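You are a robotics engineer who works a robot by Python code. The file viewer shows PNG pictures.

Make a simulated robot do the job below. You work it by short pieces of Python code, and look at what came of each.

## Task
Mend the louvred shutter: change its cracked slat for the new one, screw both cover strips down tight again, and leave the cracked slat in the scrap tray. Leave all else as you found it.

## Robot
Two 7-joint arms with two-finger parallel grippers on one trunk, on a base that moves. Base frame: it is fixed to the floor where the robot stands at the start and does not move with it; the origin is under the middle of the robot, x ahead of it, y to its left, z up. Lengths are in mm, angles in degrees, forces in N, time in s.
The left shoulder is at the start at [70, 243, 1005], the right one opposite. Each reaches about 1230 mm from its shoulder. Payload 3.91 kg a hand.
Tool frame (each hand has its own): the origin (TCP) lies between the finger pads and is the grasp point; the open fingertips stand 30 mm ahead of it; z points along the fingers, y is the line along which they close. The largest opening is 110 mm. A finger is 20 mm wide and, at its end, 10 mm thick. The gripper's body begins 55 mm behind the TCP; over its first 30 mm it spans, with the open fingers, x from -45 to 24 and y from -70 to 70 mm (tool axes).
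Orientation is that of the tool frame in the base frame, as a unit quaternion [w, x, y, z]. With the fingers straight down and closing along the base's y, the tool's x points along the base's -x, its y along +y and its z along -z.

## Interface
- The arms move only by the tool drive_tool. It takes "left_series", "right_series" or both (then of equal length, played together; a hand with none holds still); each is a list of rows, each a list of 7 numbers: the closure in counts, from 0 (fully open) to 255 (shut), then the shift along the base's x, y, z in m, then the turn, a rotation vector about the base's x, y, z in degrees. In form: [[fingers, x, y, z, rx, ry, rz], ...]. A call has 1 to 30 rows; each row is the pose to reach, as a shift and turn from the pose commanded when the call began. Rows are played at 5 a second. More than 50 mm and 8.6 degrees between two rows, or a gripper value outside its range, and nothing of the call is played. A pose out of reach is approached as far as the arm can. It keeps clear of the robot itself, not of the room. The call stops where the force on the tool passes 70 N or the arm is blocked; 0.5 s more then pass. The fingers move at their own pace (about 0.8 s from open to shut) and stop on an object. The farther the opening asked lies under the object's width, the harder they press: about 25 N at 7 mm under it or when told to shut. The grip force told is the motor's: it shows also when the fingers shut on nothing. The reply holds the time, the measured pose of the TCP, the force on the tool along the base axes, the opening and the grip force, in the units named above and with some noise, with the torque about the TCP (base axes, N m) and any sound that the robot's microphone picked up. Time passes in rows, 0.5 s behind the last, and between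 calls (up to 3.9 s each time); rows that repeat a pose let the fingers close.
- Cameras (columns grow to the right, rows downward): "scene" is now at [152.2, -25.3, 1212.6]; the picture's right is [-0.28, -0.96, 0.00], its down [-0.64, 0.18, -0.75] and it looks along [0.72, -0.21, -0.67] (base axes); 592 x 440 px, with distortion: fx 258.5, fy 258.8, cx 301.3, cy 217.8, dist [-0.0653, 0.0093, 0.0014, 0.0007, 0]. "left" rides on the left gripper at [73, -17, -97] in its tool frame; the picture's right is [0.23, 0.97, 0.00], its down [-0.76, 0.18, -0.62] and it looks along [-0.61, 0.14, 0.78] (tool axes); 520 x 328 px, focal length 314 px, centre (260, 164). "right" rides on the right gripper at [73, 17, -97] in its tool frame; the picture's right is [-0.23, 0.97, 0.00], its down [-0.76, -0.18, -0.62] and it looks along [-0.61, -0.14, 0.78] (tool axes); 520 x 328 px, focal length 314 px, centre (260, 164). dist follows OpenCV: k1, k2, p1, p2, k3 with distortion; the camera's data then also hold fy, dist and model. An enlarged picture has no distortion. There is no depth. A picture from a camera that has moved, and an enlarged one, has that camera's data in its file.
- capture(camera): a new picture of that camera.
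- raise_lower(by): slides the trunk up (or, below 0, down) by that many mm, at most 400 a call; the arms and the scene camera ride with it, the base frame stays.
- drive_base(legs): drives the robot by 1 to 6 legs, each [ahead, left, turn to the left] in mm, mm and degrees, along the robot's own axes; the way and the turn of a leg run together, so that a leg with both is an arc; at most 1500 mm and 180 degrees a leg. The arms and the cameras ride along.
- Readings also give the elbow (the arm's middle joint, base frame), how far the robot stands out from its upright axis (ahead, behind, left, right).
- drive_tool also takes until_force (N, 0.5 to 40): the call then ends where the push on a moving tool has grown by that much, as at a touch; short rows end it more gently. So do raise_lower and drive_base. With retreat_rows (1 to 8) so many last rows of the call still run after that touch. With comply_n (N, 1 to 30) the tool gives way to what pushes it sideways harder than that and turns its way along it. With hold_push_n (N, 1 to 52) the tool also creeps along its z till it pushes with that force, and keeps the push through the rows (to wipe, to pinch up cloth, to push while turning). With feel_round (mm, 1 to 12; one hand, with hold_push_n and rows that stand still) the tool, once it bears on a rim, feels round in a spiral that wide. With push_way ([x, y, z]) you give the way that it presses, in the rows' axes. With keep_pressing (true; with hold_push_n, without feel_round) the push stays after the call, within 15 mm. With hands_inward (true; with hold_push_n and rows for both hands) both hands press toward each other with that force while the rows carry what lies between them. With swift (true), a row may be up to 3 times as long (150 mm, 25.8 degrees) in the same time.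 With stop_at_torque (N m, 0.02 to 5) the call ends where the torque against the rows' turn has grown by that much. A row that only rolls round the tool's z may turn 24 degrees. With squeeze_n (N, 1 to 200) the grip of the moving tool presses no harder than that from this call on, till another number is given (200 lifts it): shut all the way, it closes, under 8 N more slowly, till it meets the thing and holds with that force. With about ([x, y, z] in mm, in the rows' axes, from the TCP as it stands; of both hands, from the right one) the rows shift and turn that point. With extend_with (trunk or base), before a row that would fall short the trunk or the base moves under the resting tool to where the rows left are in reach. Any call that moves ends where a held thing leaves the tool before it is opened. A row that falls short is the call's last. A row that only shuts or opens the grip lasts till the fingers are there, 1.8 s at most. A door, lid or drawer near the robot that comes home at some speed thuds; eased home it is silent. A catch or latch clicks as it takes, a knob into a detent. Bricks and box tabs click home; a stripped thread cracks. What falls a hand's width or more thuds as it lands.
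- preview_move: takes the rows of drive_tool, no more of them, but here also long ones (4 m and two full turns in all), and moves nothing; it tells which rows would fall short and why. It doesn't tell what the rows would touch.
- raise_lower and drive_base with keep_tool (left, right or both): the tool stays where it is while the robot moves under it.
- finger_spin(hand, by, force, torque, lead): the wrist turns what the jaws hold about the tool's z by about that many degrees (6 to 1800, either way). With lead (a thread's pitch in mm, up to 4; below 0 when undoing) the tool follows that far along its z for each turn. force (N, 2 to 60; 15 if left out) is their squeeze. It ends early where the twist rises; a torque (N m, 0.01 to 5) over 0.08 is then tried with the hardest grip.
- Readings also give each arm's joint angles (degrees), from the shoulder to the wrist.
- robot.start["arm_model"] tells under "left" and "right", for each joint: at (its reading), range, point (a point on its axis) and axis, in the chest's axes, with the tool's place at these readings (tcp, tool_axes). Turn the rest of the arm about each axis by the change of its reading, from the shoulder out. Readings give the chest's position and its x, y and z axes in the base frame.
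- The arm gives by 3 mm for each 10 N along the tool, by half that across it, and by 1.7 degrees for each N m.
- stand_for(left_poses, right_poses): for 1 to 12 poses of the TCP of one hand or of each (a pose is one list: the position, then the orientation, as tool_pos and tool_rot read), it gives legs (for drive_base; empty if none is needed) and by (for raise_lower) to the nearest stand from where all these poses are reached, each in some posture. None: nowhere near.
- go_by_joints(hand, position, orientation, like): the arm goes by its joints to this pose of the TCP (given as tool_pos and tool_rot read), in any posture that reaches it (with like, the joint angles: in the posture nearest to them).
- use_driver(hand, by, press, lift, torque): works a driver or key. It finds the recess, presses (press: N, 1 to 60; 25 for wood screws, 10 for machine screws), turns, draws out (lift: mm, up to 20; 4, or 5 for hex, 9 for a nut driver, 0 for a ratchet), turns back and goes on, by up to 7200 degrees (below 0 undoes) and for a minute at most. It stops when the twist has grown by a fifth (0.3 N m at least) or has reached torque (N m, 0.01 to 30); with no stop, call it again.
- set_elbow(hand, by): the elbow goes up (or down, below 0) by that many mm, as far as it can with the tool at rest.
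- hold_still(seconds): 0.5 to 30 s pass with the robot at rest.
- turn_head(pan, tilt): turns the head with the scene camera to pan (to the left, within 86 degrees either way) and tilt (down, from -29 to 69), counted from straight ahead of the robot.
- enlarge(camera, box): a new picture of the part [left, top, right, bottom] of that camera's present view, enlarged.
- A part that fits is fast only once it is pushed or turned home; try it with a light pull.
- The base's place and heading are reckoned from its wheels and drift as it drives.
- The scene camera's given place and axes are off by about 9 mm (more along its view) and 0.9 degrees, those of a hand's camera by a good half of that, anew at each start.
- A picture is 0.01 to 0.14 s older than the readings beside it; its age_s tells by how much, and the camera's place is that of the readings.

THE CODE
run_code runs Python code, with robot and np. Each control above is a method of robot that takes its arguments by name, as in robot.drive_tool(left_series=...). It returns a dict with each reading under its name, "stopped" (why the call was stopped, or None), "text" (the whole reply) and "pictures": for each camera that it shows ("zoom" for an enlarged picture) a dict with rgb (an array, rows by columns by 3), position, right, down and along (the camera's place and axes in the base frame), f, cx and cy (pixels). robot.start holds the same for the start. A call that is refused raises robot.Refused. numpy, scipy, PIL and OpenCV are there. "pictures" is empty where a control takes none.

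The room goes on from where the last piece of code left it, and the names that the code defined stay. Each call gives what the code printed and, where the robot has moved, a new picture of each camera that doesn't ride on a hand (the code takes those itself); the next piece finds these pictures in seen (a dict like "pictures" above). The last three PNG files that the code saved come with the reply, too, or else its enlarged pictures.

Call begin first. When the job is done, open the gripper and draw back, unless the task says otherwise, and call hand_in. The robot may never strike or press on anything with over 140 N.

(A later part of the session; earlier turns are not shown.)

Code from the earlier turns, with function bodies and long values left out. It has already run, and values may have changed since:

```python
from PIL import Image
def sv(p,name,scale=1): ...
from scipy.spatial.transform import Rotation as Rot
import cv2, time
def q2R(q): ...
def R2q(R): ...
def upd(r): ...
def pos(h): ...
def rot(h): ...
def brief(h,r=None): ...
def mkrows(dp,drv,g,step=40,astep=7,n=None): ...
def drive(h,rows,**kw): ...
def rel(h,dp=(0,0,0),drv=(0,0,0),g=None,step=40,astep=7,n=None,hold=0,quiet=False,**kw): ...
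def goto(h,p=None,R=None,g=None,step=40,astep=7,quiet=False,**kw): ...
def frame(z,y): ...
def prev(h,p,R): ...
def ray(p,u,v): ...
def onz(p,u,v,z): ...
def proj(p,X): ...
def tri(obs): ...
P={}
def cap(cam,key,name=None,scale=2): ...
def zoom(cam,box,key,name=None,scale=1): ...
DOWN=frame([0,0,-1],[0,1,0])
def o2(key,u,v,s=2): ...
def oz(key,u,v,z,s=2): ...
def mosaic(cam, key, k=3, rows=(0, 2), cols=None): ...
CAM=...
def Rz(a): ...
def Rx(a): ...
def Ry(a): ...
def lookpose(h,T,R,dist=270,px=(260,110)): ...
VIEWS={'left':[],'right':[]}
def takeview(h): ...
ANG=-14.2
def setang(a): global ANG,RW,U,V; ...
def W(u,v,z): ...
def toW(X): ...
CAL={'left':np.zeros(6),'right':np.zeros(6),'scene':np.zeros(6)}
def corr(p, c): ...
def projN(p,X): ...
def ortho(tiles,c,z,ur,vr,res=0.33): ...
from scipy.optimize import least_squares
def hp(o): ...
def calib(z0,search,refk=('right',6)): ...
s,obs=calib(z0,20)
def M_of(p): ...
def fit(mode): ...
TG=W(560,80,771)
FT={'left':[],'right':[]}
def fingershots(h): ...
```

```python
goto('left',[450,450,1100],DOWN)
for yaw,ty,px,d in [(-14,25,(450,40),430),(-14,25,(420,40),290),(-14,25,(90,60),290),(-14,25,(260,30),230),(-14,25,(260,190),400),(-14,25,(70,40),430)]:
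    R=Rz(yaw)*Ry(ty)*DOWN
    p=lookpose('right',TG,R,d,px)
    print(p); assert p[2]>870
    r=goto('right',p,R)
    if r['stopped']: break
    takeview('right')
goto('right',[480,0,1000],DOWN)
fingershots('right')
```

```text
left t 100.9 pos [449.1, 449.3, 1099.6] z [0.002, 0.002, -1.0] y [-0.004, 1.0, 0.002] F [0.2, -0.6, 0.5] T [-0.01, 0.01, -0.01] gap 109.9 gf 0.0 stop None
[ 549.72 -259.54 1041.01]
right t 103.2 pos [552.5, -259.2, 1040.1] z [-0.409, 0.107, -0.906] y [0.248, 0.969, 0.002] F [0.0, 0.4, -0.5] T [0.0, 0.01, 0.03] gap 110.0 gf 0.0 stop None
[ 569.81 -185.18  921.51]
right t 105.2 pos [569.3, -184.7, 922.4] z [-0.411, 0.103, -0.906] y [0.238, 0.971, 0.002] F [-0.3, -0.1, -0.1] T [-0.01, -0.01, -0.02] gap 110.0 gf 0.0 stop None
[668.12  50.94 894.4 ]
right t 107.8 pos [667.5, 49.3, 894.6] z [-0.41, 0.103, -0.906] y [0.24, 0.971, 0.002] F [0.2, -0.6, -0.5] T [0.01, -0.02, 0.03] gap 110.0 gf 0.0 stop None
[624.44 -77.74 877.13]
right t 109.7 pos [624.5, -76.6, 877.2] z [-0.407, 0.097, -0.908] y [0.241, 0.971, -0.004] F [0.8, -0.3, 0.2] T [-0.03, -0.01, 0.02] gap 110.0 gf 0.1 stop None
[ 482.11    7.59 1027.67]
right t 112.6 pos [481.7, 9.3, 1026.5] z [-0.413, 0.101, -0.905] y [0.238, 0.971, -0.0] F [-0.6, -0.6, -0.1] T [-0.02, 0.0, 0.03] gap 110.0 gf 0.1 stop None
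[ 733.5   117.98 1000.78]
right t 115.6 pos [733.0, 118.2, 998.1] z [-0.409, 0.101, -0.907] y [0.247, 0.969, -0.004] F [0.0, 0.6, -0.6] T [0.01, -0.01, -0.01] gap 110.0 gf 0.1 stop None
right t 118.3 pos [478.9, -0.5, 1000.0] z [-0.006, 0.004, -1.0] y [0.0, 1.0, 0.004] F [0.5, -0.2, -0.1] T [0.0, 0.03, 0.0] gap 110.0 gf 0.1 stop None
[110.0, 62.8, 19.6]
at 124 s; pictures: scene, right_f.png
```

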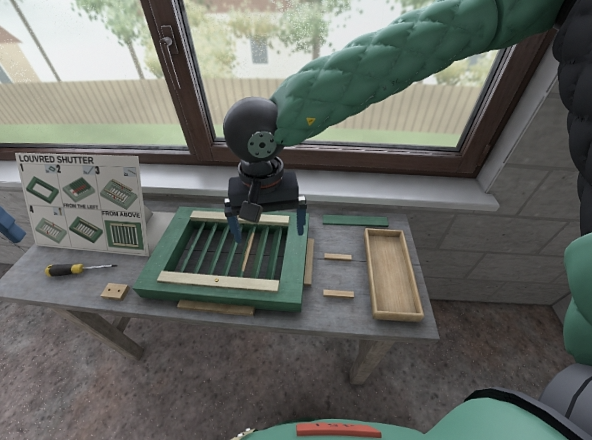

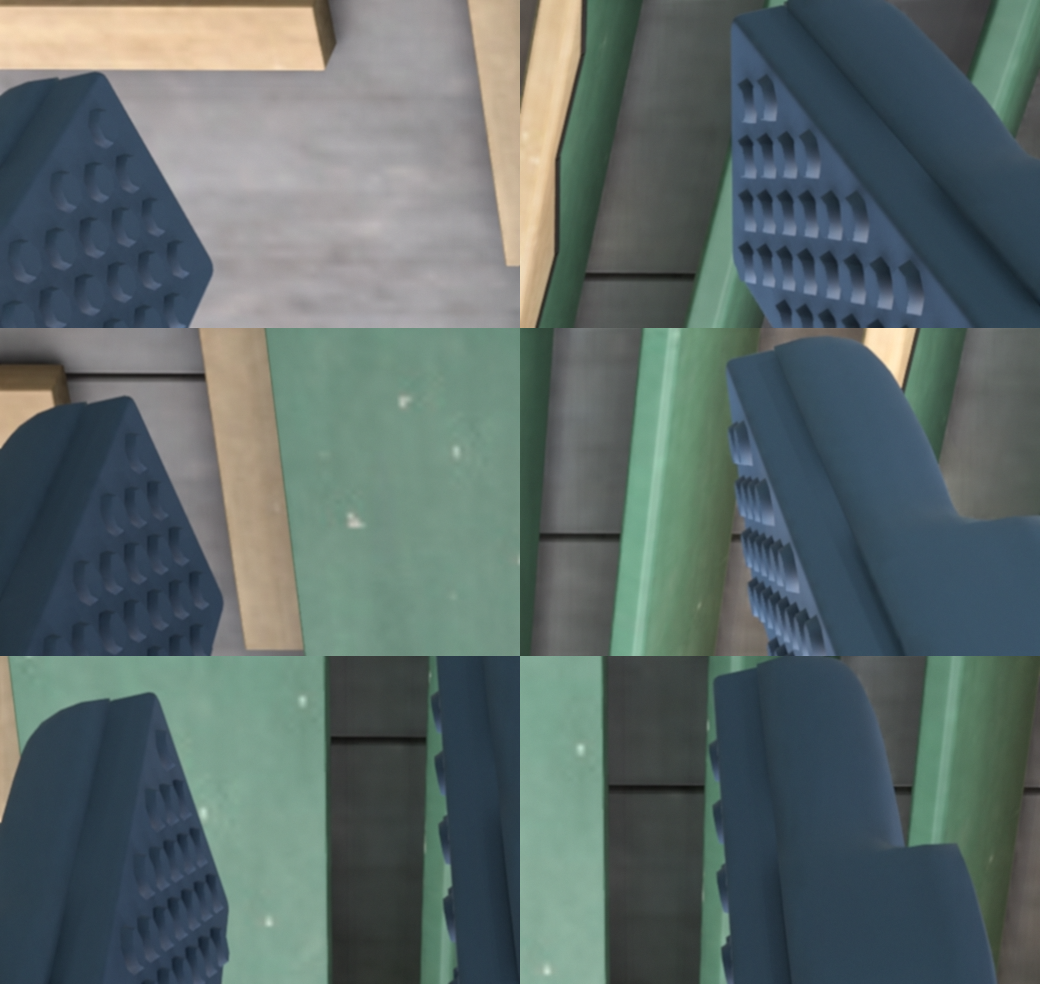

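```python
import io,contextlib
with contextlib.redirect_stdout(io.StringIO()):
    s,obs=calib(771,45,refk=('right',3))
print(len(obs),sorted(set(o[0] for o in obs)))
FO={'left':[(0,0,1,238,63),(0,0,-1,243,292),(0,1,1,279,78),(0,1,-1,181,262),(1,0,1,246,77),(1,1,1,286,89),(1,1,-1,206,280),(2,0,1,254,82),(2,1,1,282,87),(2,1,-1,217,302)],
    'right':[(0,0,1,103,72),(0,0,-1,214,270),(0,1,1,213,18),(0,1,-1,214,262),(1,0,1,132,69),(1,0,-1,224,275),(1,1,1,207,33),(2,0,1,155,36),(2,0,-1,229,256),(2,1,1,194,21)]}
CAM['left']['t']=np.array([73,-17,-97.]); CAM['right']['t']=np.array([73,17,-97.])
for h in VIEWS: print(h,np.mean([vw['R'].inv().apply(vw['tiles'][0]['position']-vw['pos']) for vw in VIEWS[h]],0),np.std([vw['R'].inv().apply(vw['tiles'][0]['position']-vw['pos']) for vw in VIEWS[h]],0))
def fit(al,fw=3):
    ob2=[]
    for key,pi,t,u,v in obs:
        h,k=key; vw=VIEWS[h][k]; q=dict(t)
        Rt=M_of(t)@CAM[h]['R'].T
        q['position']=al*(vw['pos']+Rt@CAM[h]['t'])+(1-al)*t['position']
        ob2.append((key,pi,q,u,v))
    def res(x,ret=False):
        c={'right':x[:6],'left':x[6:12]}; Xs=x[15:].reshape(-1,3); out=[]; cache={}; fo=[]
        for key,pi,t,u,v in ob2:
            if key not in cache: cache[key]=corr(t,c[key[0]])
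            q=dict(cache[key]); q.update(f=t['f'],cx=t['cx'],cy=t['cy']); xx,yy,a=projN(q,Xs[pi]); out+=[(xx-u)*a/t['f'],(yy-v)*a/t['f']]
        for h in FO:
            q0=corr(dict(position=CAM[h]['t'],right=CAM[h]['R'][:,0],down=CAM[h]['R'][:,1],along=CAM[h]['R'][:,2]),c[h])
            for row,side,sx,u,v in FO[h]:
                gap,_,_,zs=FT[h][row]; t=zs[side]; q=dict(q0); q.update(f=t['f'],cx=t['cx'],cy=t['cy'])
                xx,yy,a=projN(q,np.array([sx*x[12],(2*side-1)*(gap/2+x[13]),x[14]])); fo+=[(xx-u-.5)*a/t['f'],(yy-v-.5)*a/t['f']]
        if ret: return np.array(out).reshape(-1,2),np.array(fo)
        return np.r_[np.array(out)/3,np.array(fo)*fw,x[:3]/20,x[6:9]/20,(x[12]-10)/1,(x[13]-0.5)/0.7,(x[14]-30)/1.5]
    s2=least_squares(res,np.r_[s.x[:12],10,0.5,30,s.x[12:]],loss='soft_l1',f_scale=1)
    rr,fo=res(s2.x,True); print(al,fw,'rms',np.sqrt((rr**2).mean()).round(3),np.sqrt((fo**2).mean()).round(3),s2.x[:6],s2.x[6:12],s2.x[12:15],toW(s2.x[15:].reshape(-1,3).mean(0)))
    return s2
F={al:fit(al) for al in (0,0.5,0.75,1)}
fit(0.6,0.001);
```

```text
283 [('left', 0), ('left', 1), ('left', 2), ('left', 3), ('left', 4), ('left', 5), ('left', 6), ('left', 7), ('left', 8), ('left', 9), ('left', 10), ('left', 11), ('left', 12), ('left', 13), ('left', 14), ('left', 15), ('right', 0), ('right', 1), ('right', 2), ('right', 3), ('right', 4), ('right', 5), ('right', 6), ('right', 7), ('right', 8), ('right', 9), ('right', 10), ('right', 11), ('right', 12), ('right', 13), ('right', 14), ('right', 15)]
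left [ 72.99 -17.43 -98.39] [0.65 0.68 0.85]
right [ 73.4   16.03 -97.99] [1.14 1.06 0.97]
0 3 rms 0.702 0.192 [2.87 2.15 2.62 0.16 0.35 0.45] [ 2.05 -0.35 -5.05 -0.18 -0.22  0.32] [ 9.69  0.79 29.39] [564.24  82.01 771.24]
0.5 3 rms 0.467 0.192 [3.09 2.59 2.3  0.23 0.27 0.46] [ 1.96 -0.06 -5.35 -0.18 -0.18  0.31] [ 9.68  0.79 28.95] [565.66  82.32 771.86]
0.75 3 rms 0.495 0.192 [3.19 2.82 2.13 0.26 0.23 0.46] [ 1.9   0.09 -5.51 -0.18 -0.16  0.3 ] [ 9.68  0.79 28.71] [566.18  82.94 770.6 ]
1 3 rms 0.617 0.193 [3.29 3.05 1.94 0.29 0.19 0.46] [ 1.84  0.25 -5.68 -0.18 -0.14  0.3 ] [ 9.68  0.78 28.46] [564.21  81.84 773.85]
0.6 0.001 rms 0.441 0.883 [3.25 3.39 2.21 0.34 0.23 0.43] [ 0.71 -0.02 -6.05 -0.22  0.02  0.31] [10.   0.5 30. ] [ 601.05   16.14 1009.05]
at 124 s; pictures: none, as the robot has not moved
```

```python
x=F[0.5].x; CAL['right']=x[:6].copy(); CAL['left']=x[6:12].copy()
def calp(p,h,tp):
    Rt=M_of(p)@CAM[h]['R'].T
    q=dict(p); q['position']=0.5*(tp+Rt@CAM[h]['t'])+0.5*np.array(p['position'])
    q=corr(q,CAL[h]); q['toolR']=Rot.from_matrix(Rt); q['toolp']=0.5*tp+0.5*(np.array(p['position'])-Rt@CAM[h]['t']); q['hand']=h
    return q
for h in VIEWS:
    for vw in VIEWS[h]: vw['ct']=[calp(t,h,vw['pos']) for t in vw['tiles']]
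def hcap(h,key,name=None,scale=2):
    p=calp(robot.capture(camera=h)['pictures'][h],h,pos(h)); P[key]=p
    if name: sv(p,name,scale)
    return p
def hzoom(h,box,key,name=None,scale=2):
    p=calp(robot.enlarge(camera=h,box=[int(round(b)) for b in box])['pictures']['zoom'],h,pos(h)); P[key]=p
    if name: sv(p,name,scale)
    return p
def hzoomat(h,X,k,key,name=None,scale=2):
    p=hcap(h,'_'); c=proj(p,X); w,hh=260/k,164/k
    cx=np.clip(c[0],w,520-w); cy=np.clip(c[1],hh,328-hh)
    return hzoom(h,[cx-w,cy-hh,cx+w,cy+hh],key,name,scale)
def o2(key,u,v,s=2): return (P[key],(u+0.5)/s,(v+0.5)/s)
def settle(t=0.6): return upd(robot.hold_still(seconds=t))
def grid(keys,name,ncol=2,scale=1):
    ims=[P[k]['rgb'] if isinstance(k,str) else k for k in keys]
    H=max(i.shape[0] for i in ims); Wd=max(i.shape[1] for i in ims)
    ims=[np.pad(i,((0,H-i.shape[0]),(0,Wd-i.shape[1]),(0,0))) for i in ims]
    while len(ims)%ncol: ims.append(np.zeros_like(ims[0]))
    sv({'rgb':np.vstack([np.hstack(ims[i:i+ncol]) for i in range(0,len(ims),ncol)])},name,scale)
SN=W(470,262,782); SF=W(693,262,782)
for nm,T in (('sn',SN),('sf',SF)):
    for i,(yaw,ty) in enumerate([(-14,25),(45,0),(-75,0),(-14,-5)]):
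        R=Rz(yaw)*Ry(ty)*DOWN
        p=lookpose('right',T,R,240,(260,110)); assert p[2]>870,p
        r=goto('right',p,R,quiet=True); assert not r['stopped']
        settle(); hzoomat('right',T,5,nm+str(i))
grid(['sn%d'%i for i in range(4)],'a.png'); grid(['sf%d'%i for i in range(4)],'b.png')
```

```text
at 150 s; pictures: scene, a.png, b.png
```

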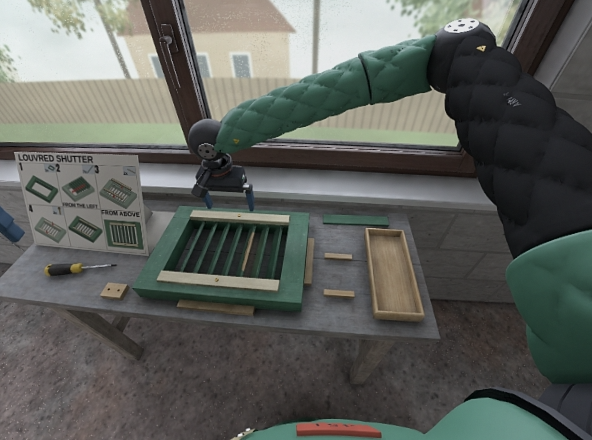

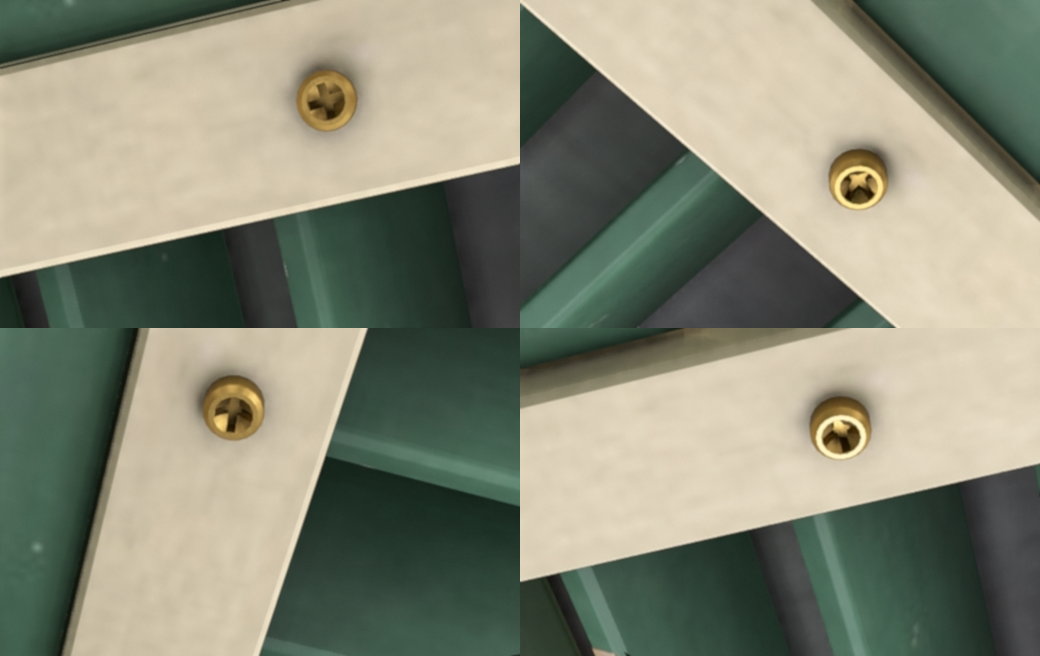

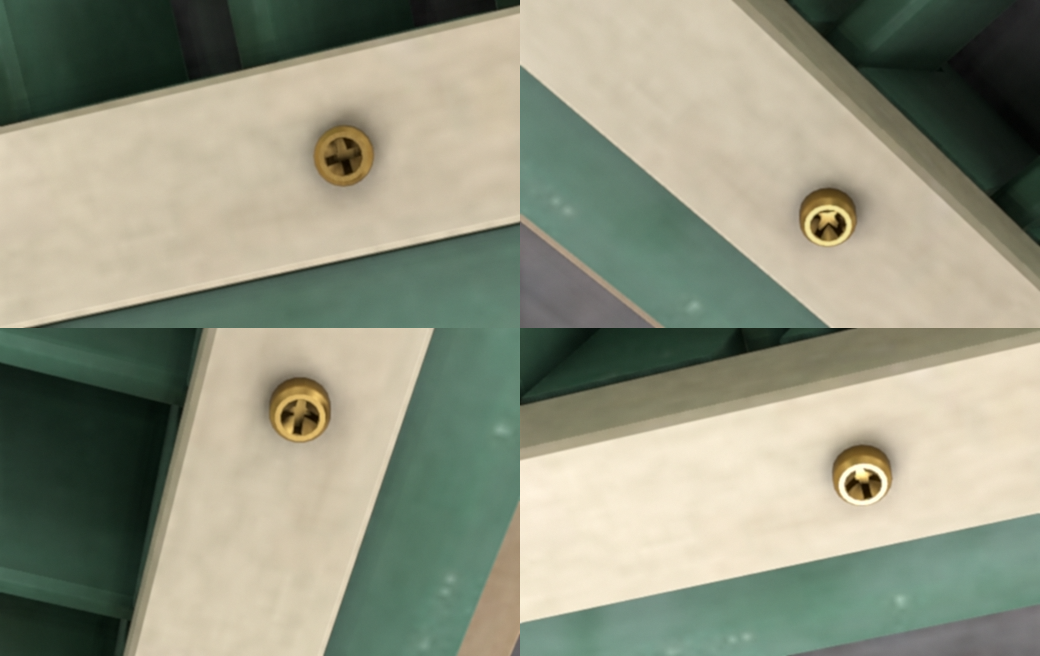

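```python
SN,e=tri([o2('sn0',326,101,1),o2('sn1',338,186,1),o2('sn2',233,87,1),o2('sn3',320,108,1)]); print(SN,toW(SN),e)
SF,e=tri([o2('sf0',344,156,1),o2('sf1',308,224,1),o2('sf2',300,88,1),o2('sf3',342,155,1)]); print(SF,toW(SF),e)
print(np.degrees(np.arctan2(*(SF-SN)[1::-1])),np.linalg.norm(SF-SN))
def plan(tiles,z,ur,vr,res=0.4,tick=20):
    o,idx,us,vs=ortho(tiles,np.zeros(6),z,ur,vr,res); o=np.ascontiguousarray(o)
    for u in np.arange(np.ceil(ur[0]/tick)*tick,ur[1],tick):
        i=int(round((ur[1]-u)/res)); cv2.line(o,(0,i),(8,i),(255,255,0),1); cv2.putText(o,'%d'%u,(10,i+4),0,0.35,(255,255,0),1)
    for v in np.arange(np.ceil(vr[0]/tick)*tick,vr[1],tick):
        j=int(round((vr[1]-v)/res)); cv2.line(o,(j,0),(j,8),(255,255,0),1); cv2.putText(o,'%d'%v,(j-10,20),0,0.35,(255,255,0),1)
    return o
def topview(h,T,key,dist=380,yaw=None,ty=28,px=(260,100)):
    R=Rz(ANG if yaw is None else yaw)*Ry(ty)*DOWN
    p=lookpose(h,T,R,dist,px); assert p[2]>860,p
    r=goto(h,p,R); assert not r['stopped']; settle()
    P[key]=[calp(t,h,pos(h)) for t in mosaic(h,'x')]
topview('right',W(520,262,780),'tv1',dist=420)
topview('right',W(650,262,780),'tv2',dist=420)
Image.fromarray(plan(P['tv1'],779,(410,640),(40,490))).save('a.png')
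Image.fromarray(plan(P['tv2'],779,(530,760),(40,490))).save('b.png')
```

```text
[516.03 151.23 782.42] [463.16 273.2  782.42] [0.39, 0.63, 0.39, 0.3]
[741.24  96.05 781.49] [695.03 274.94 781.49] [0.54, 0.35, 0.74, 0.24]
-13.767895543755621 231.87789713308834
right t 151.4 pos [604.7, 146.4, 1078.8] z [-0.451, 0.117, -0.885] y [0.248, 0.969, 0.002] F [-0.4, 0.6, -0.2] T [-0.01, -0.01, 0.03] gap 109.7 gf 0.1 stop None
right t 153.4 pos [731.3, 111.4, 1078.5] z [-0.456, 0.117, -0.882] y [0.246, 0.969, 0.002] F [0.6, -0.4, 0.1] T [0.0, -0.01, 0.01] gap 109.7 gf 0.1 stop None
at 154 s; pictures: scene, a.png, b.png
```

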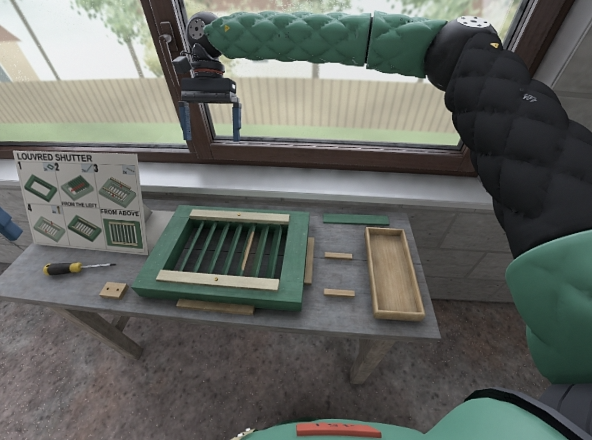

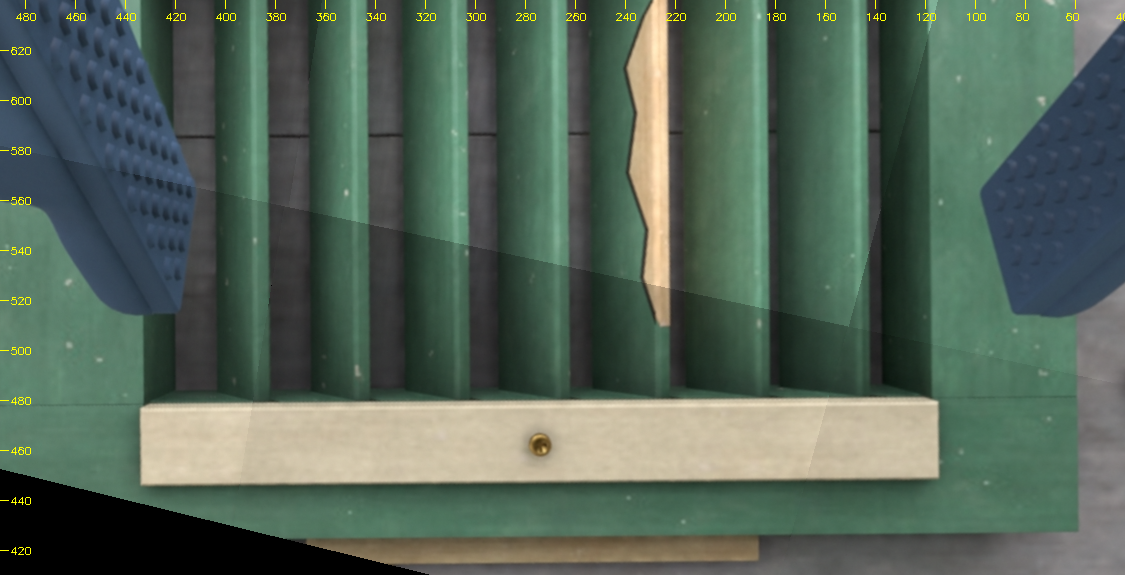

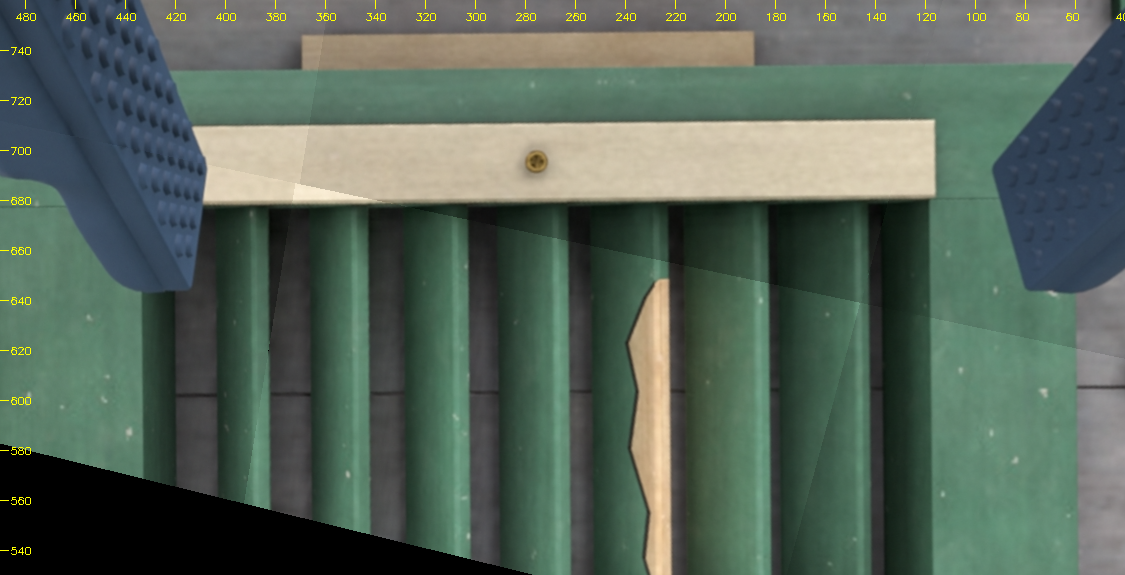

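```python
setang(-13.75)
print(toW(SN),toW(SF))
goto('right',[520,-200,1050],DOWN)
TD=np.array([650,560,738.])
for i,(yaw,ty,d,px) in enumerate([(-14,5,380,(260,80)),(-60,0,340,(260,90)),(25,-5,350,(260,90))]):
    R=Rz(yaw)*Ry(ty)*DOWN
    p=lookpose('left',TD,R,d,px); print(p); assert p[2]>900 and p[0]<640
    r=goto('left',p,R); assert not r['stopped']; settle()
    P['dv%d'%i]=[calp(t,'left',pos('left')) for t in mosaic('left','x')]
    hzoomat('left',TD,1.8,'dz%d'%i,'abc'[i]+'.png')
```

```text
[465.29 269.55 782.42] [697.17 269.48 781.49]
right t 156.4 pos [518.1, -200.6, 1050.1] z [0.004, -0.002, -1.0] y [-0.002, 1.0, -0.002] F [-1.2, 0.1, 0.3] T [0.0, 0.02, 0.01] gap 109.7 gf 0.0 stop None
[594.42 555.86 994.84]
left t 158.1 pos [594.3, 557.6, 994.2] z [-0.083, 0.012, -0.996] y [0.244, 0.97, -0.008] F [-0.3, 0.4, 0.1] T [0.01, -0.07, 0.01] gap 109.9 gf 0.1 stop None
[601.92 611.39 948.38]
left t 161.2 pos [605.6, 611.6, 948.9] z [0.001, -0.003, -1.0] y [0.867, 0.498, -0.001] F [-0.6, -0.1, -0.8] T [0.01, 0.01, -0.01] gap 109.9 gf 0.1 stop None
[574.17 505.97 950.24]
left t 164.8 pos [573.2, 504.7, 950.5] z [0.081, 0.039, -0.996] y [-0.426, 0.905, 0.0] F [0.8, 0.2, 0.3] T [0.03, 0.01, 0.02] gap 109.9 gf 0.1 stop None
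at 165 s; pictures: scene, a.png, b.png, c.png
```

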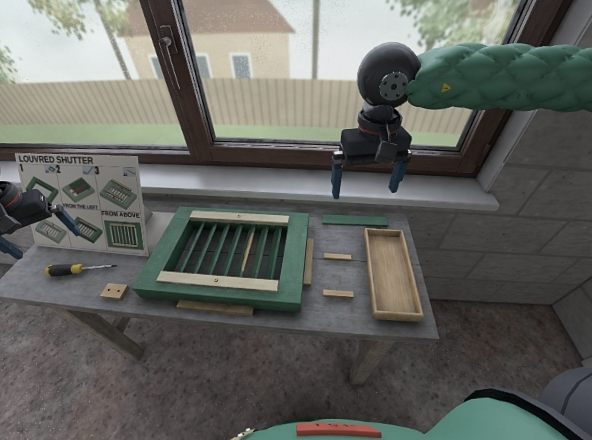

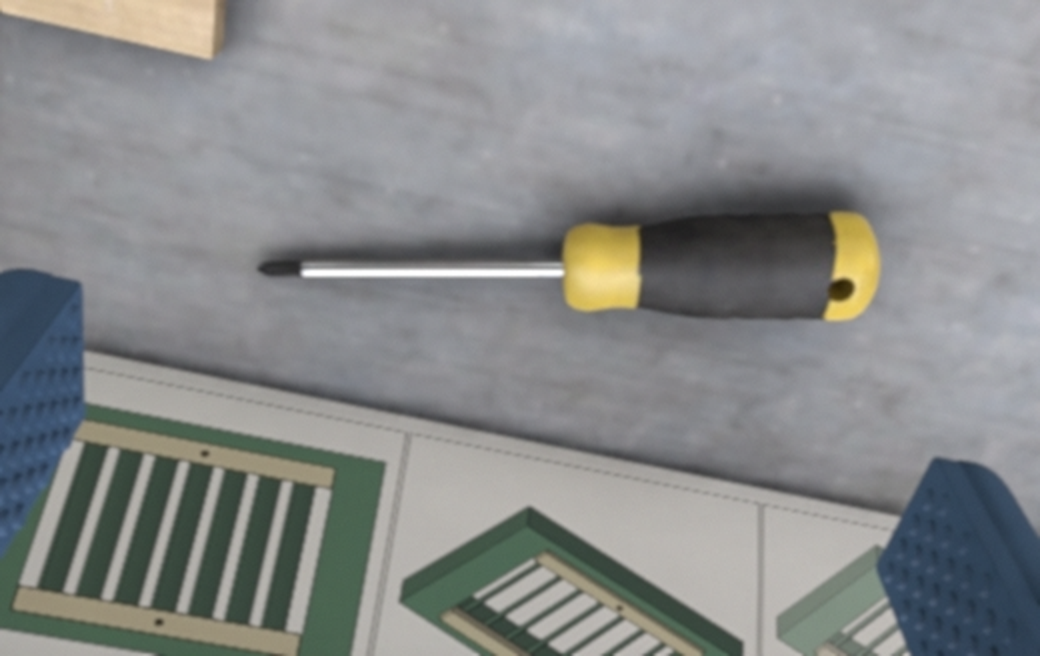

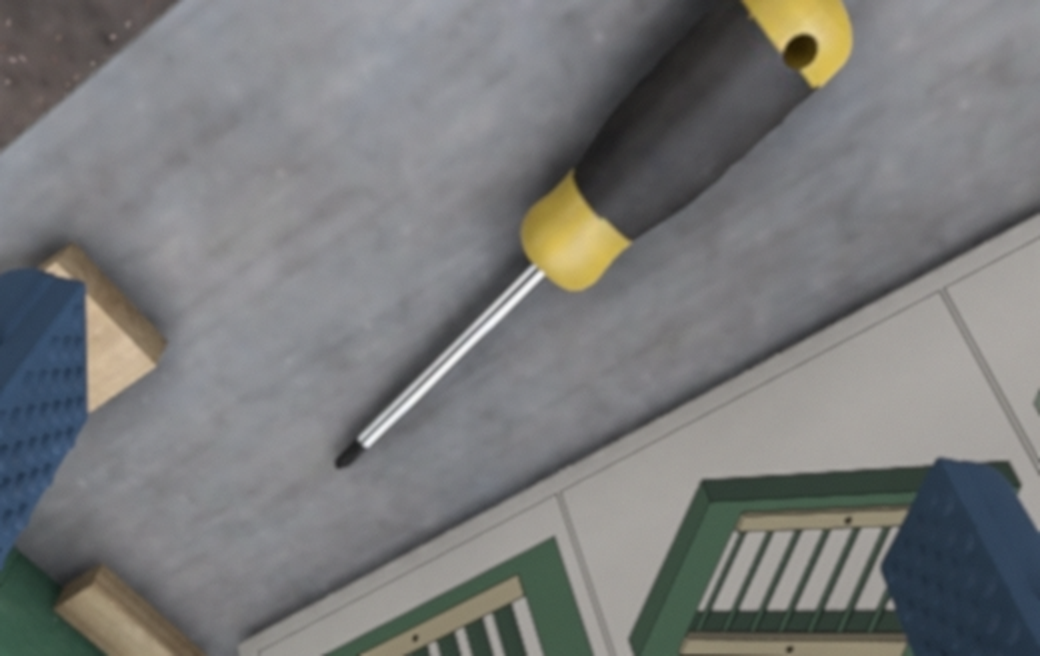

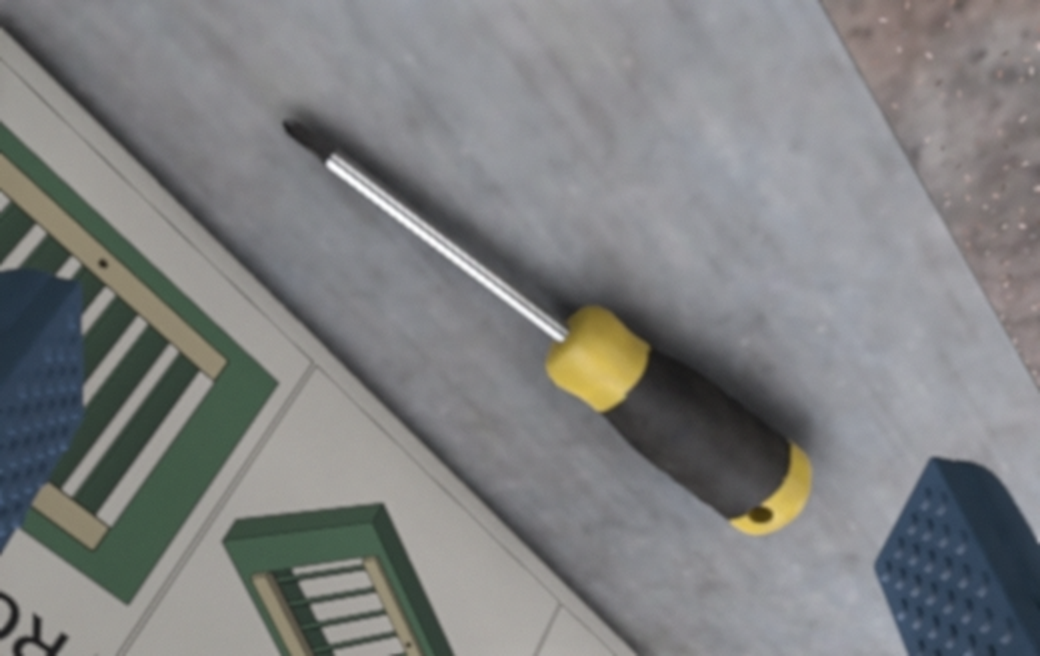

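```python
tip,e=tri([o2('dz0',258,268),o2('dz1',336,466),o2('dz2',283,122)]); print('tip',tip,e)
t2,e=tri([o2('dz0',302,269),o2('dz1',363,441),o2('dz2',330,159)]); print('black end',t2,e)
hole,e=tri([o2('dz0',841,290),o2('dz1',800,50),o2('dz2',761,515)]); print('hole',hole,e)
neck,e=tri([o2('dz0',564,269),o2('dz2',566,338)]); print('neck',neck,e)
print('card pt',tri([o2('dz0',205,453),o2('dz1',416,638),o2('dz2',103,264)]))
print('card line foot',tri([o2('dz0',408,434),o2('dz1',559,494),o2('dz2',315,366)]))
print('card pic corner',tri([o2('dz0',530,507),o2('dz1',703,480),o2('dz2',383,504)]))
print('card pic2',tri([o2('dz0',332,486),o2('dz1',524,597),o2('dz2',215,378)]))
print('card pic3',tri([o2('dz0',297,655),o2('dz2',94,550)]))
for u,v in [(882,267),(830,212),(830,321),(760,213),(760,319),(700,215),(700,318),(640,226),(640,308),(615,225),(615,307),(590,223),(590,311),(565,240)]: print((u,v),oz('dz0',u,v,neck[2]))
print('table edge',oz('dz1',0,150,722),oz('dz1',180,0,722),oz('dz2',822,0,722),oz('dz2',1039,390,722))
```

```text
tip [645.17 472.33 726.09] [0.7, 0.13, 0.71]
black end [645.08 487.76 728.62] [0.68, 0.25, 0.52]
hole [649.44 662.58 751.85] [0.53, 0.38, 0.15]
neck [645.08 574.67 735.68] [0.37, 0.37]
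card pt (array([699.98, 450.48, 753.29]), [0.79, 0.47, 0.33])
card line foot (array([704.72, 518.63, 733.22]), [0.77, 0.54, 0.24])
card pic corner (array([726.91, 561.41, 749.62]), [0.59, 0.41, 0.2])
card pic2 (array([712.45, 492.59, 756.97]), [1.03, 1.24, 0.33])
card pic3 (array([742.58, 484.86, 813.04]), [0.59, 0.59])
(882, 267) [647.19 679.94 735.68]
(830, 212) [628.75 660.42 735.68]
(830, 321) [665.26 665.01 735.68]
(760, 213) [628.41 637.87 735.68]
(760, 319) [663.82 641.1  735.68]
(700, 215) [628.48 618.59 735.68]
(700, 318) [662.85 620.71 735.68]
(640, 226) [631.42 599.4  735.68]
(640, 308) [658.74 600.27 735.68]
(615, 225) [630.87 591.32 735.68]
(615, 307) [658.13 591.86 735.68]
(590, 223) [630.   583.25 735.68]
(590, 311) [659.27 583.47 735.68]
(565, 240) [635.22 575.18 735.68]
table edge [512.73 491.32 722.  ] [529.93 559.4  722.  ] [531.49 568.29 722.  ] [568.31 716.53 722.  ]
at 165 s; pictures: none, as the robot has not moved
```

```python
def cnt(gap): return int(round(255*(1-gap/110)))
DA=np.array([-0.003,-0.9957,-0.093]); DA/=np.linalg.norm(DA)
zt=np.array([0,0.093,-0.9957]); RP=frame(zt,np.cross(zt,DA)); print(RP.as_matrix())
DC=np.array([645.1,586.5,736.7])
prev('left',DC-zt*18,RP)
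r=goto('left',DC-zt*140,RP,g=cnt(56)); print(r['left_joint angles'])
r=goto('left',DC-zt*65,RP,step=20); settle(); brief('left')
hcap('left','t','a.png')
zoom('scene',[0,200,150,310],'t2','b.png',1.5)
```

```text
[[-0.   -1.    0.  ]
 [-1.    0.    0.09]
 [-0.09  0.   -1.  ]]
every row is in reach
left t 167.9 pos [643.9, 574.4, 876.2] z [0.003, 0.09, -0.996] y [-1.0, 0.003, -0.003] F [-0.1, 0.3, -0.4] T [0.04, 0.02, -0.01] gap 56.6 gf 0.1 stop None
[76.9, 81.0, -84.8, 110.8, 80.5, -85.6, 120.2]
left t 169.3 pos [646.4, 580.9, 800.5] z [0.003, 0.099, -0.995] y [-1.0, 0.002, -0.003] F [0.7, -0.1, -0.3] T [0.04, 0.0, 0.03] gap 56.6 gf 0.0 stop None
left t 169.9 pos [646.5, 580.9, 800.5] z [0.003, 0.099, -0.995] y [-1.0, 0.002, -0.003] F [-0.2, 0.1, -0.9] T [0.0, 0.01, -0.01] gap 56.6 gf 0.1 stop None
at 170 s; pictures: scene, a.png, b.png
```

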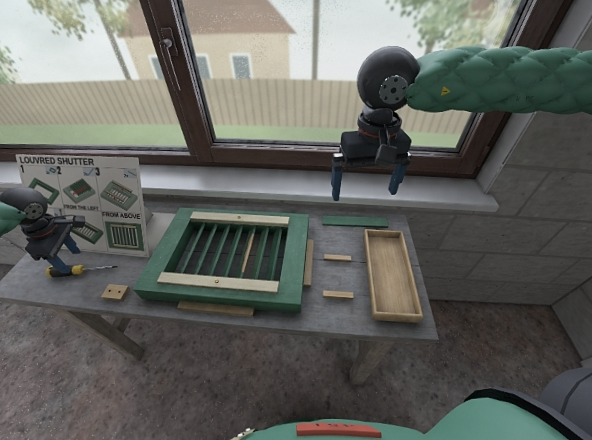

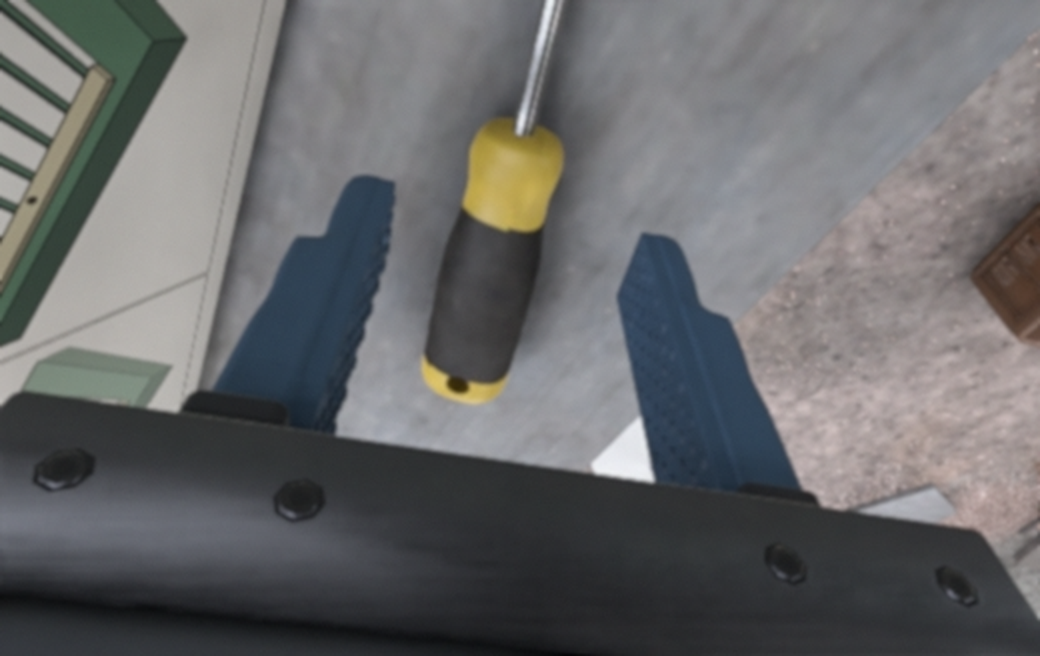

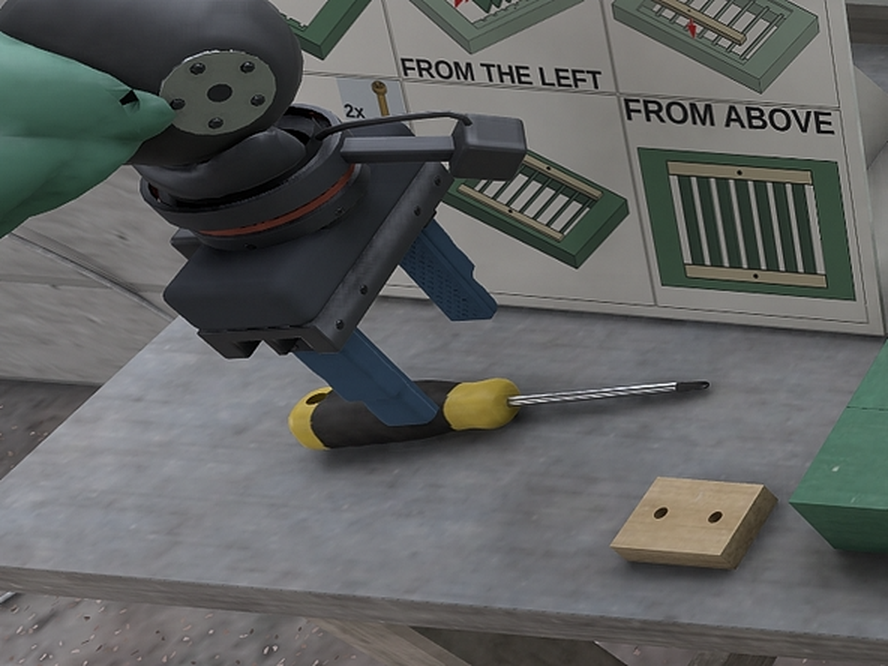

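```python
print(tri([o2('dz0',564,269),o2('dz2',566,338),o2('t',524,131)]),oz('t',524,131,735.7))
print(tri([o2('dz0',841,290),o2('dz1',800,50),o2('dz2',761,515),o2('t',458,384)]),oz('t',458,384,751.8), P['t']['toolp'])
r=goto('left',DC-zt*26,RP,step=10,until_force=6)
r=rel('left',zt*14,n=10,until_force=4); print(r['text'][:200])
```

```text
(array([646.19, 575.1 , 733.03]), [0.6, 0.61, 0.32]) [646.66 573.5  735.7 ]
(array([649.54, 662.63, 751.86]), [0.62, 0.29, 0.08, 0.3]) [649.78 662.97 751.8 ] [646.36 580.88 801.46]
left t 171.9 pos [644.2, 583.2, 761.7] z [-0.001, 0.089, -0.996] y [-1.0, 0.004, 0.002] F [0.6, -0.3, -0.1] T [-0.03, 0.0, -0.01] gap 56.6 gf 0.0 stop None
left t 174.7 pos [644.7, 583.8, 751.1] z [0.0, 0.088, -0.996] y [-1.0, 0.004, 0.0] F [0.6, -0.4, -0.9] T [0.03, -0.01, 0.01] gap 56.6 gf 0.0 stop stopped in row 10 (left hand): the force on the tool changed by as much as was asked; the commanded pose now lies on the row's line, as far along as the tool got
t: 174.7
left_tool_pos: [644.7, 583.8, 751.1]
left_tool_rot: [0.031, -0.705, 0.708, 0.031]
left_wrist_force: [0.6, -0.4, -0.9]
left_torque: [0.03, -0.01, 0.01]
left_finger_gap: 56.6
left_grasp_force:
at 175 s; pictures: scene
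```

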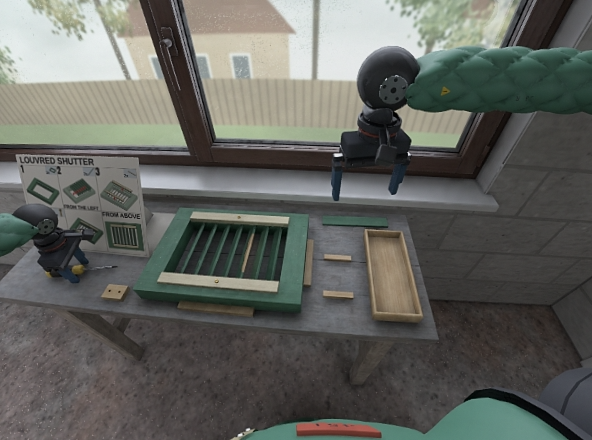

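```python
r=rel('left',[1.2,2,1.5],n=1,hold=1)
r=rel('left',g=cnt(34),n=1,hold=2)
r=rel('left',g=255,n=1,hold=4)
PICK=(pos('left').copy(),rot('left'))
hcap('left','pick0')
r=rel('left',[0,0,30],step=8,hold=2)
hcap('left','pick1'); grid(['pick0','pick1'],'a.png')
zoom('scene',[0,200,150,310],'t2','b.png',1.5)
```

```text
left t 175.2 pos [645.3, 586.8, 752.4] z [-0.001, 0.089, -0.996] y [-1.0, 0.004, 0.002] F [0.2, -0.5, -0.1] T [0.01, 0.0, -0.01] gap 56.6 gf 0.1 stop None
left t 176.4 pos [644.9, 586.7, 752.5] z [-0.001, 0.089, -0.996] y [-1.0, 0.004, 0.002] F [-0.4, 0.1, 0.3] T [0.0, 0.0, 0.0] gap 34.7 gf 0.1 stop None
left t 178.0 pos [645.6, 586.5, 752.5] z [-0.004, 0.086, -0.996] y [-1.0, 0.005, 0.004] F [0.5, -0.9, 0.2] T [-0.01, -0.02, 0.02] gap 26.6 gf 25.1 stop None
left t 179.3 pos [645.7, 586.4, 783.0] z [-0.004, 0.086, -0.996] y [-1.0, 0.005, 0.004] F [0.3, 0.5, -0.8] T [-0.02, -0.02, -0.02] gap 26.6 gf 24.8 stop None
at 179 s; pictures: scene, a.png, b.png
```

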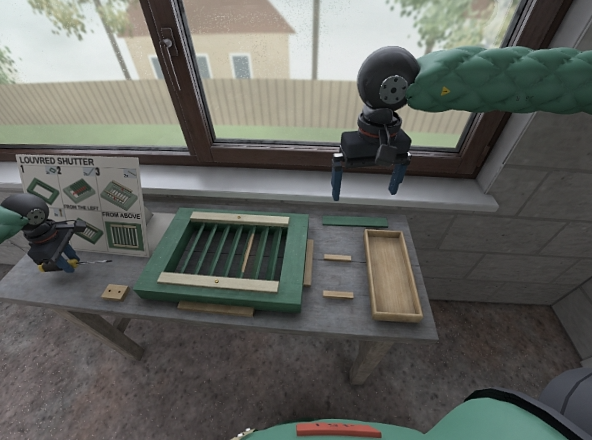

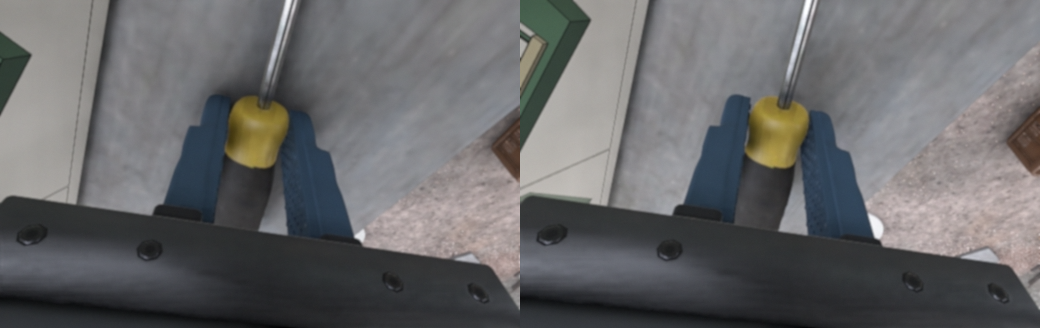

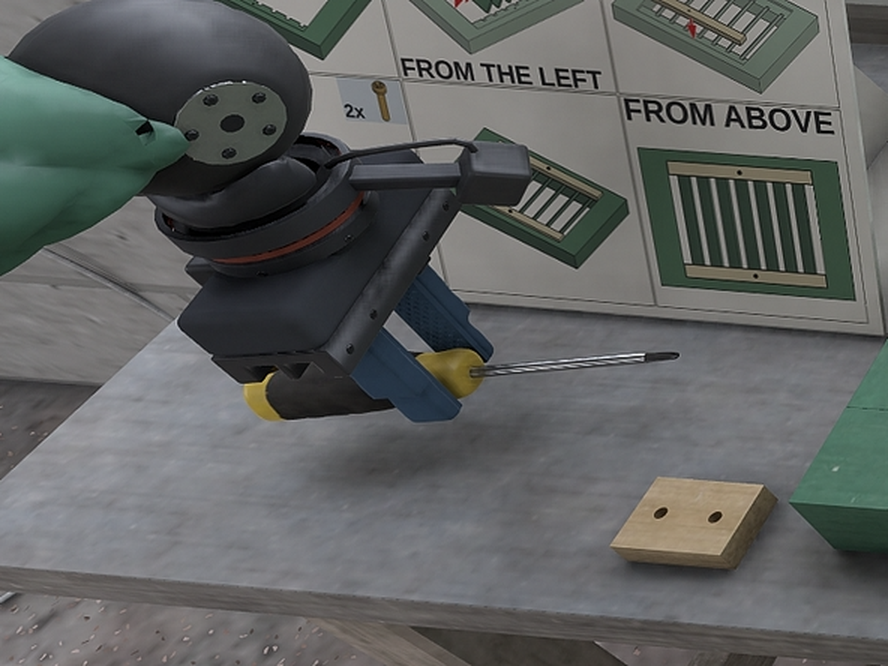

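```python
goto('right',[500,-330,1120],DOWN)
r=goto('left',[600,540,900],step=25)
r=goto('left',[540,400,980],DOWN,step=25,astep=6); print(r['left_joint angles'])
RH=frame([0,-1,0],np.cross([0,-1,0],[0,0,-1])); print(RH.as_matrix())
HP=np.array([520,60,960.])
prev('left',HP,RH)
r=goto('left',HP,RH,step=25,astep=6); print(r['left_joint angles'],r['left_elbow'])
settle(); hcap('left','t','a.png')
```

```text
right t 180.6 pos [497.1, -329.6, 1121.6] z [0.002, 0.002, -1.0] y [-0.0, 1.0, 0.002] F [1.0, 0.0, 0.6] T [0.0, 0.0, 0.0] gap 109.7 gf 0.2 stop None
left t 182.8 pos [601.2, 538.5, 896.4] z [-0.004, 0.089, -0.996] y [-1.0, 0.005, 0.004] F [0.1, 0.0, -1.7] T [0.05, 0.0, -0.01] gap 26.6 gf 25.0 stop None
left t 186.4 pos [538.8, 401.0, 982.4] z [0.002, -0.006, -1.0] y [0.004, 1.0, -0.006] F [-0.4, -0.9, -0.8] T [-0.03, 0.01, 0.0] gap 26.6 gf 25.4 stop None
[77.0, 80.4, -73.9, 132.4, 90.4, -93.4, 51.6]
[[ 0.  1.  0.]
 [ 0.  0. -1.]
 [-1.  0.  0.]]
every row is in reach
left t 191.4 pos [520.7, 59.0, 959.3] z [0.006, -1.0, 0.002] y [1.0, 0.006, -0.004] F [0.1, 0.3, -0.9] T [0.03, 0.01, 0.02] gap 26.6 gf 24.9 stop None
[33.7, 57.2, -52.7, 132.6, 135.0, -27.2, -72.3] [261.9, 681.4, 908.7]
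at 192 s; pictures: scene, a.png
```

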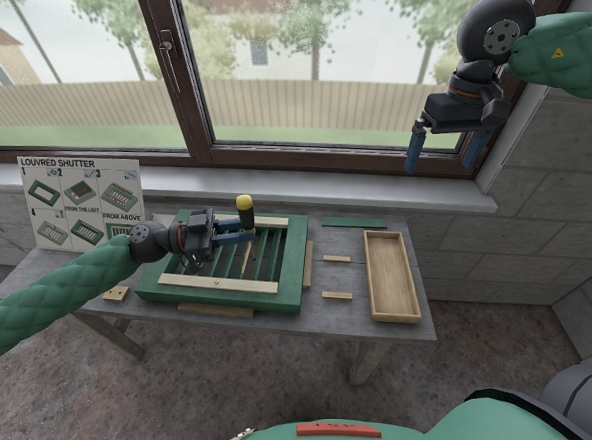

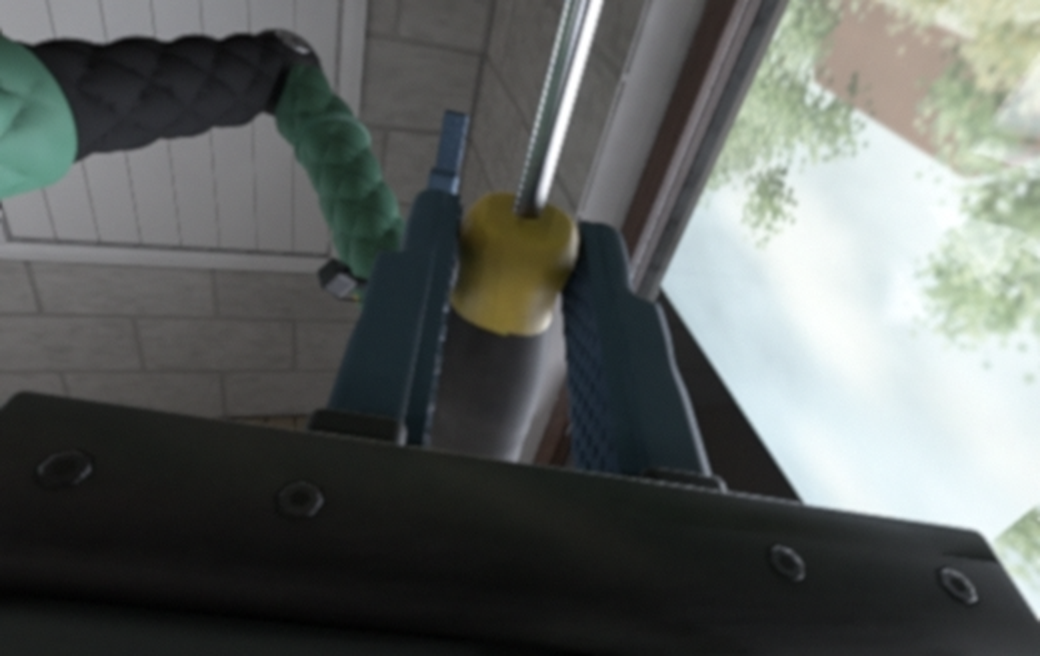

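```python
TD=np.array([520,42,950.])
for i,(yaw,ty) in enumerate([(60,-40),(125,-40)]):
    R=Rz(yaw)*Ry(ty)*DOWN
    p=lookpose('right',TD,R,380,(260,100)); print(p)
    prev('right',p,R)
```

```text
[ 386.76 -144.67 1073.55]
right hand would fall short: row 2, 3, 4, 5 (row 2: joint 4 at its end (1 is at the shoulder); short by 27.0 mm and 8.0 degrees; the last pose is in reach with the trunk moved by -250.0 mm; with extend_with the robot looks for a place from which the rows are in reach)
[ 632.87 -157.64 1073.55]
right hand would fall short: row 5, 6, 7, 8, 9 (row 5: joint 6, 7 at its end (1 is at the shoulder); short by 6.0 mm and 4.0 degrees; another posture of the arm reaches the last pose; with extend_with the robot looks for a place from which the rows are in reach)
at 192 s; pictures: scene
```

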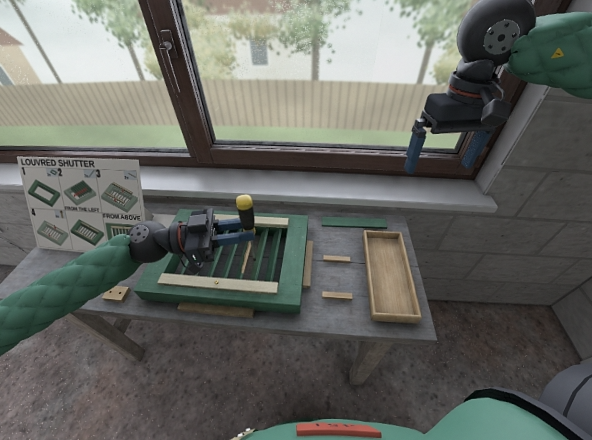

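```python
for yaw,ty,d in [(90,-35,330),(75,-35,330),(45,-20,300),(30,-15,300),(110,-20,330)]:
    R=Rz(yaw)*Ry(ty)*DOWN
    p=lookpose('right',TD,R,d,(260,100)); print(yaw,ty,p)
    prev('right',p,R)
```

```text
90 -35 [ 503.09 -130.95 1069.21]
right hand would fall short: row 6, 7 (row 6: joint 7 at its end (1 is at the shoulder); short by 11.0 mm and 5.0 degrees; another posture of the arm reaches the last pose; with extend_with the robot looks for a place from which the rows are in reach)
75 -35 [ 458.9  -120.67 1069.21]
right hand would fall short: row 3, 4, 5, 6 (row 3: joint 4 at its end (1 is at the shoulder); short by 5.0 mm and 2.0 degrees; the last pose is in reach with the trunk moved by -100.0 mm; with extend_with the robot looks for a place from which the rows are in reach)
45 -20 [ 429.21  -29.23 1089.36]
right hand would fall short: row 2, 3, 4 (row 2: joint 4 at its end (1 is at the shoulder); short by 10.0 mm and 2.0 degrees; the last pose is in reach with the trunk moved by -100.0 mm; with extend_with the robot looks for a place from which the rows are in reach)
30 -15 [ 424.77    2.99 1098.81]
right hand would fall short: row 3 (row 3: joint 4 at its end (1 is at the shoulder); short by 54.0 mm and 5.0 degrees; another posture of the arm reaches the last pose; with extend_with the robot looks for a place from which the rows are in reach)
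110 -20 [ 550.69  -91.77 1109.91]
right hand would fall short: row 6, 7, 8 (row 6: joint 6, 7 at its end (1 is at the shoulder); short by 11.0 mm and 5.0 degrees; another posture of the arm reaches the last pose; with extend_with the robot looks for a place from which the rows are in reach)
at 192 s; pictures: scene
```

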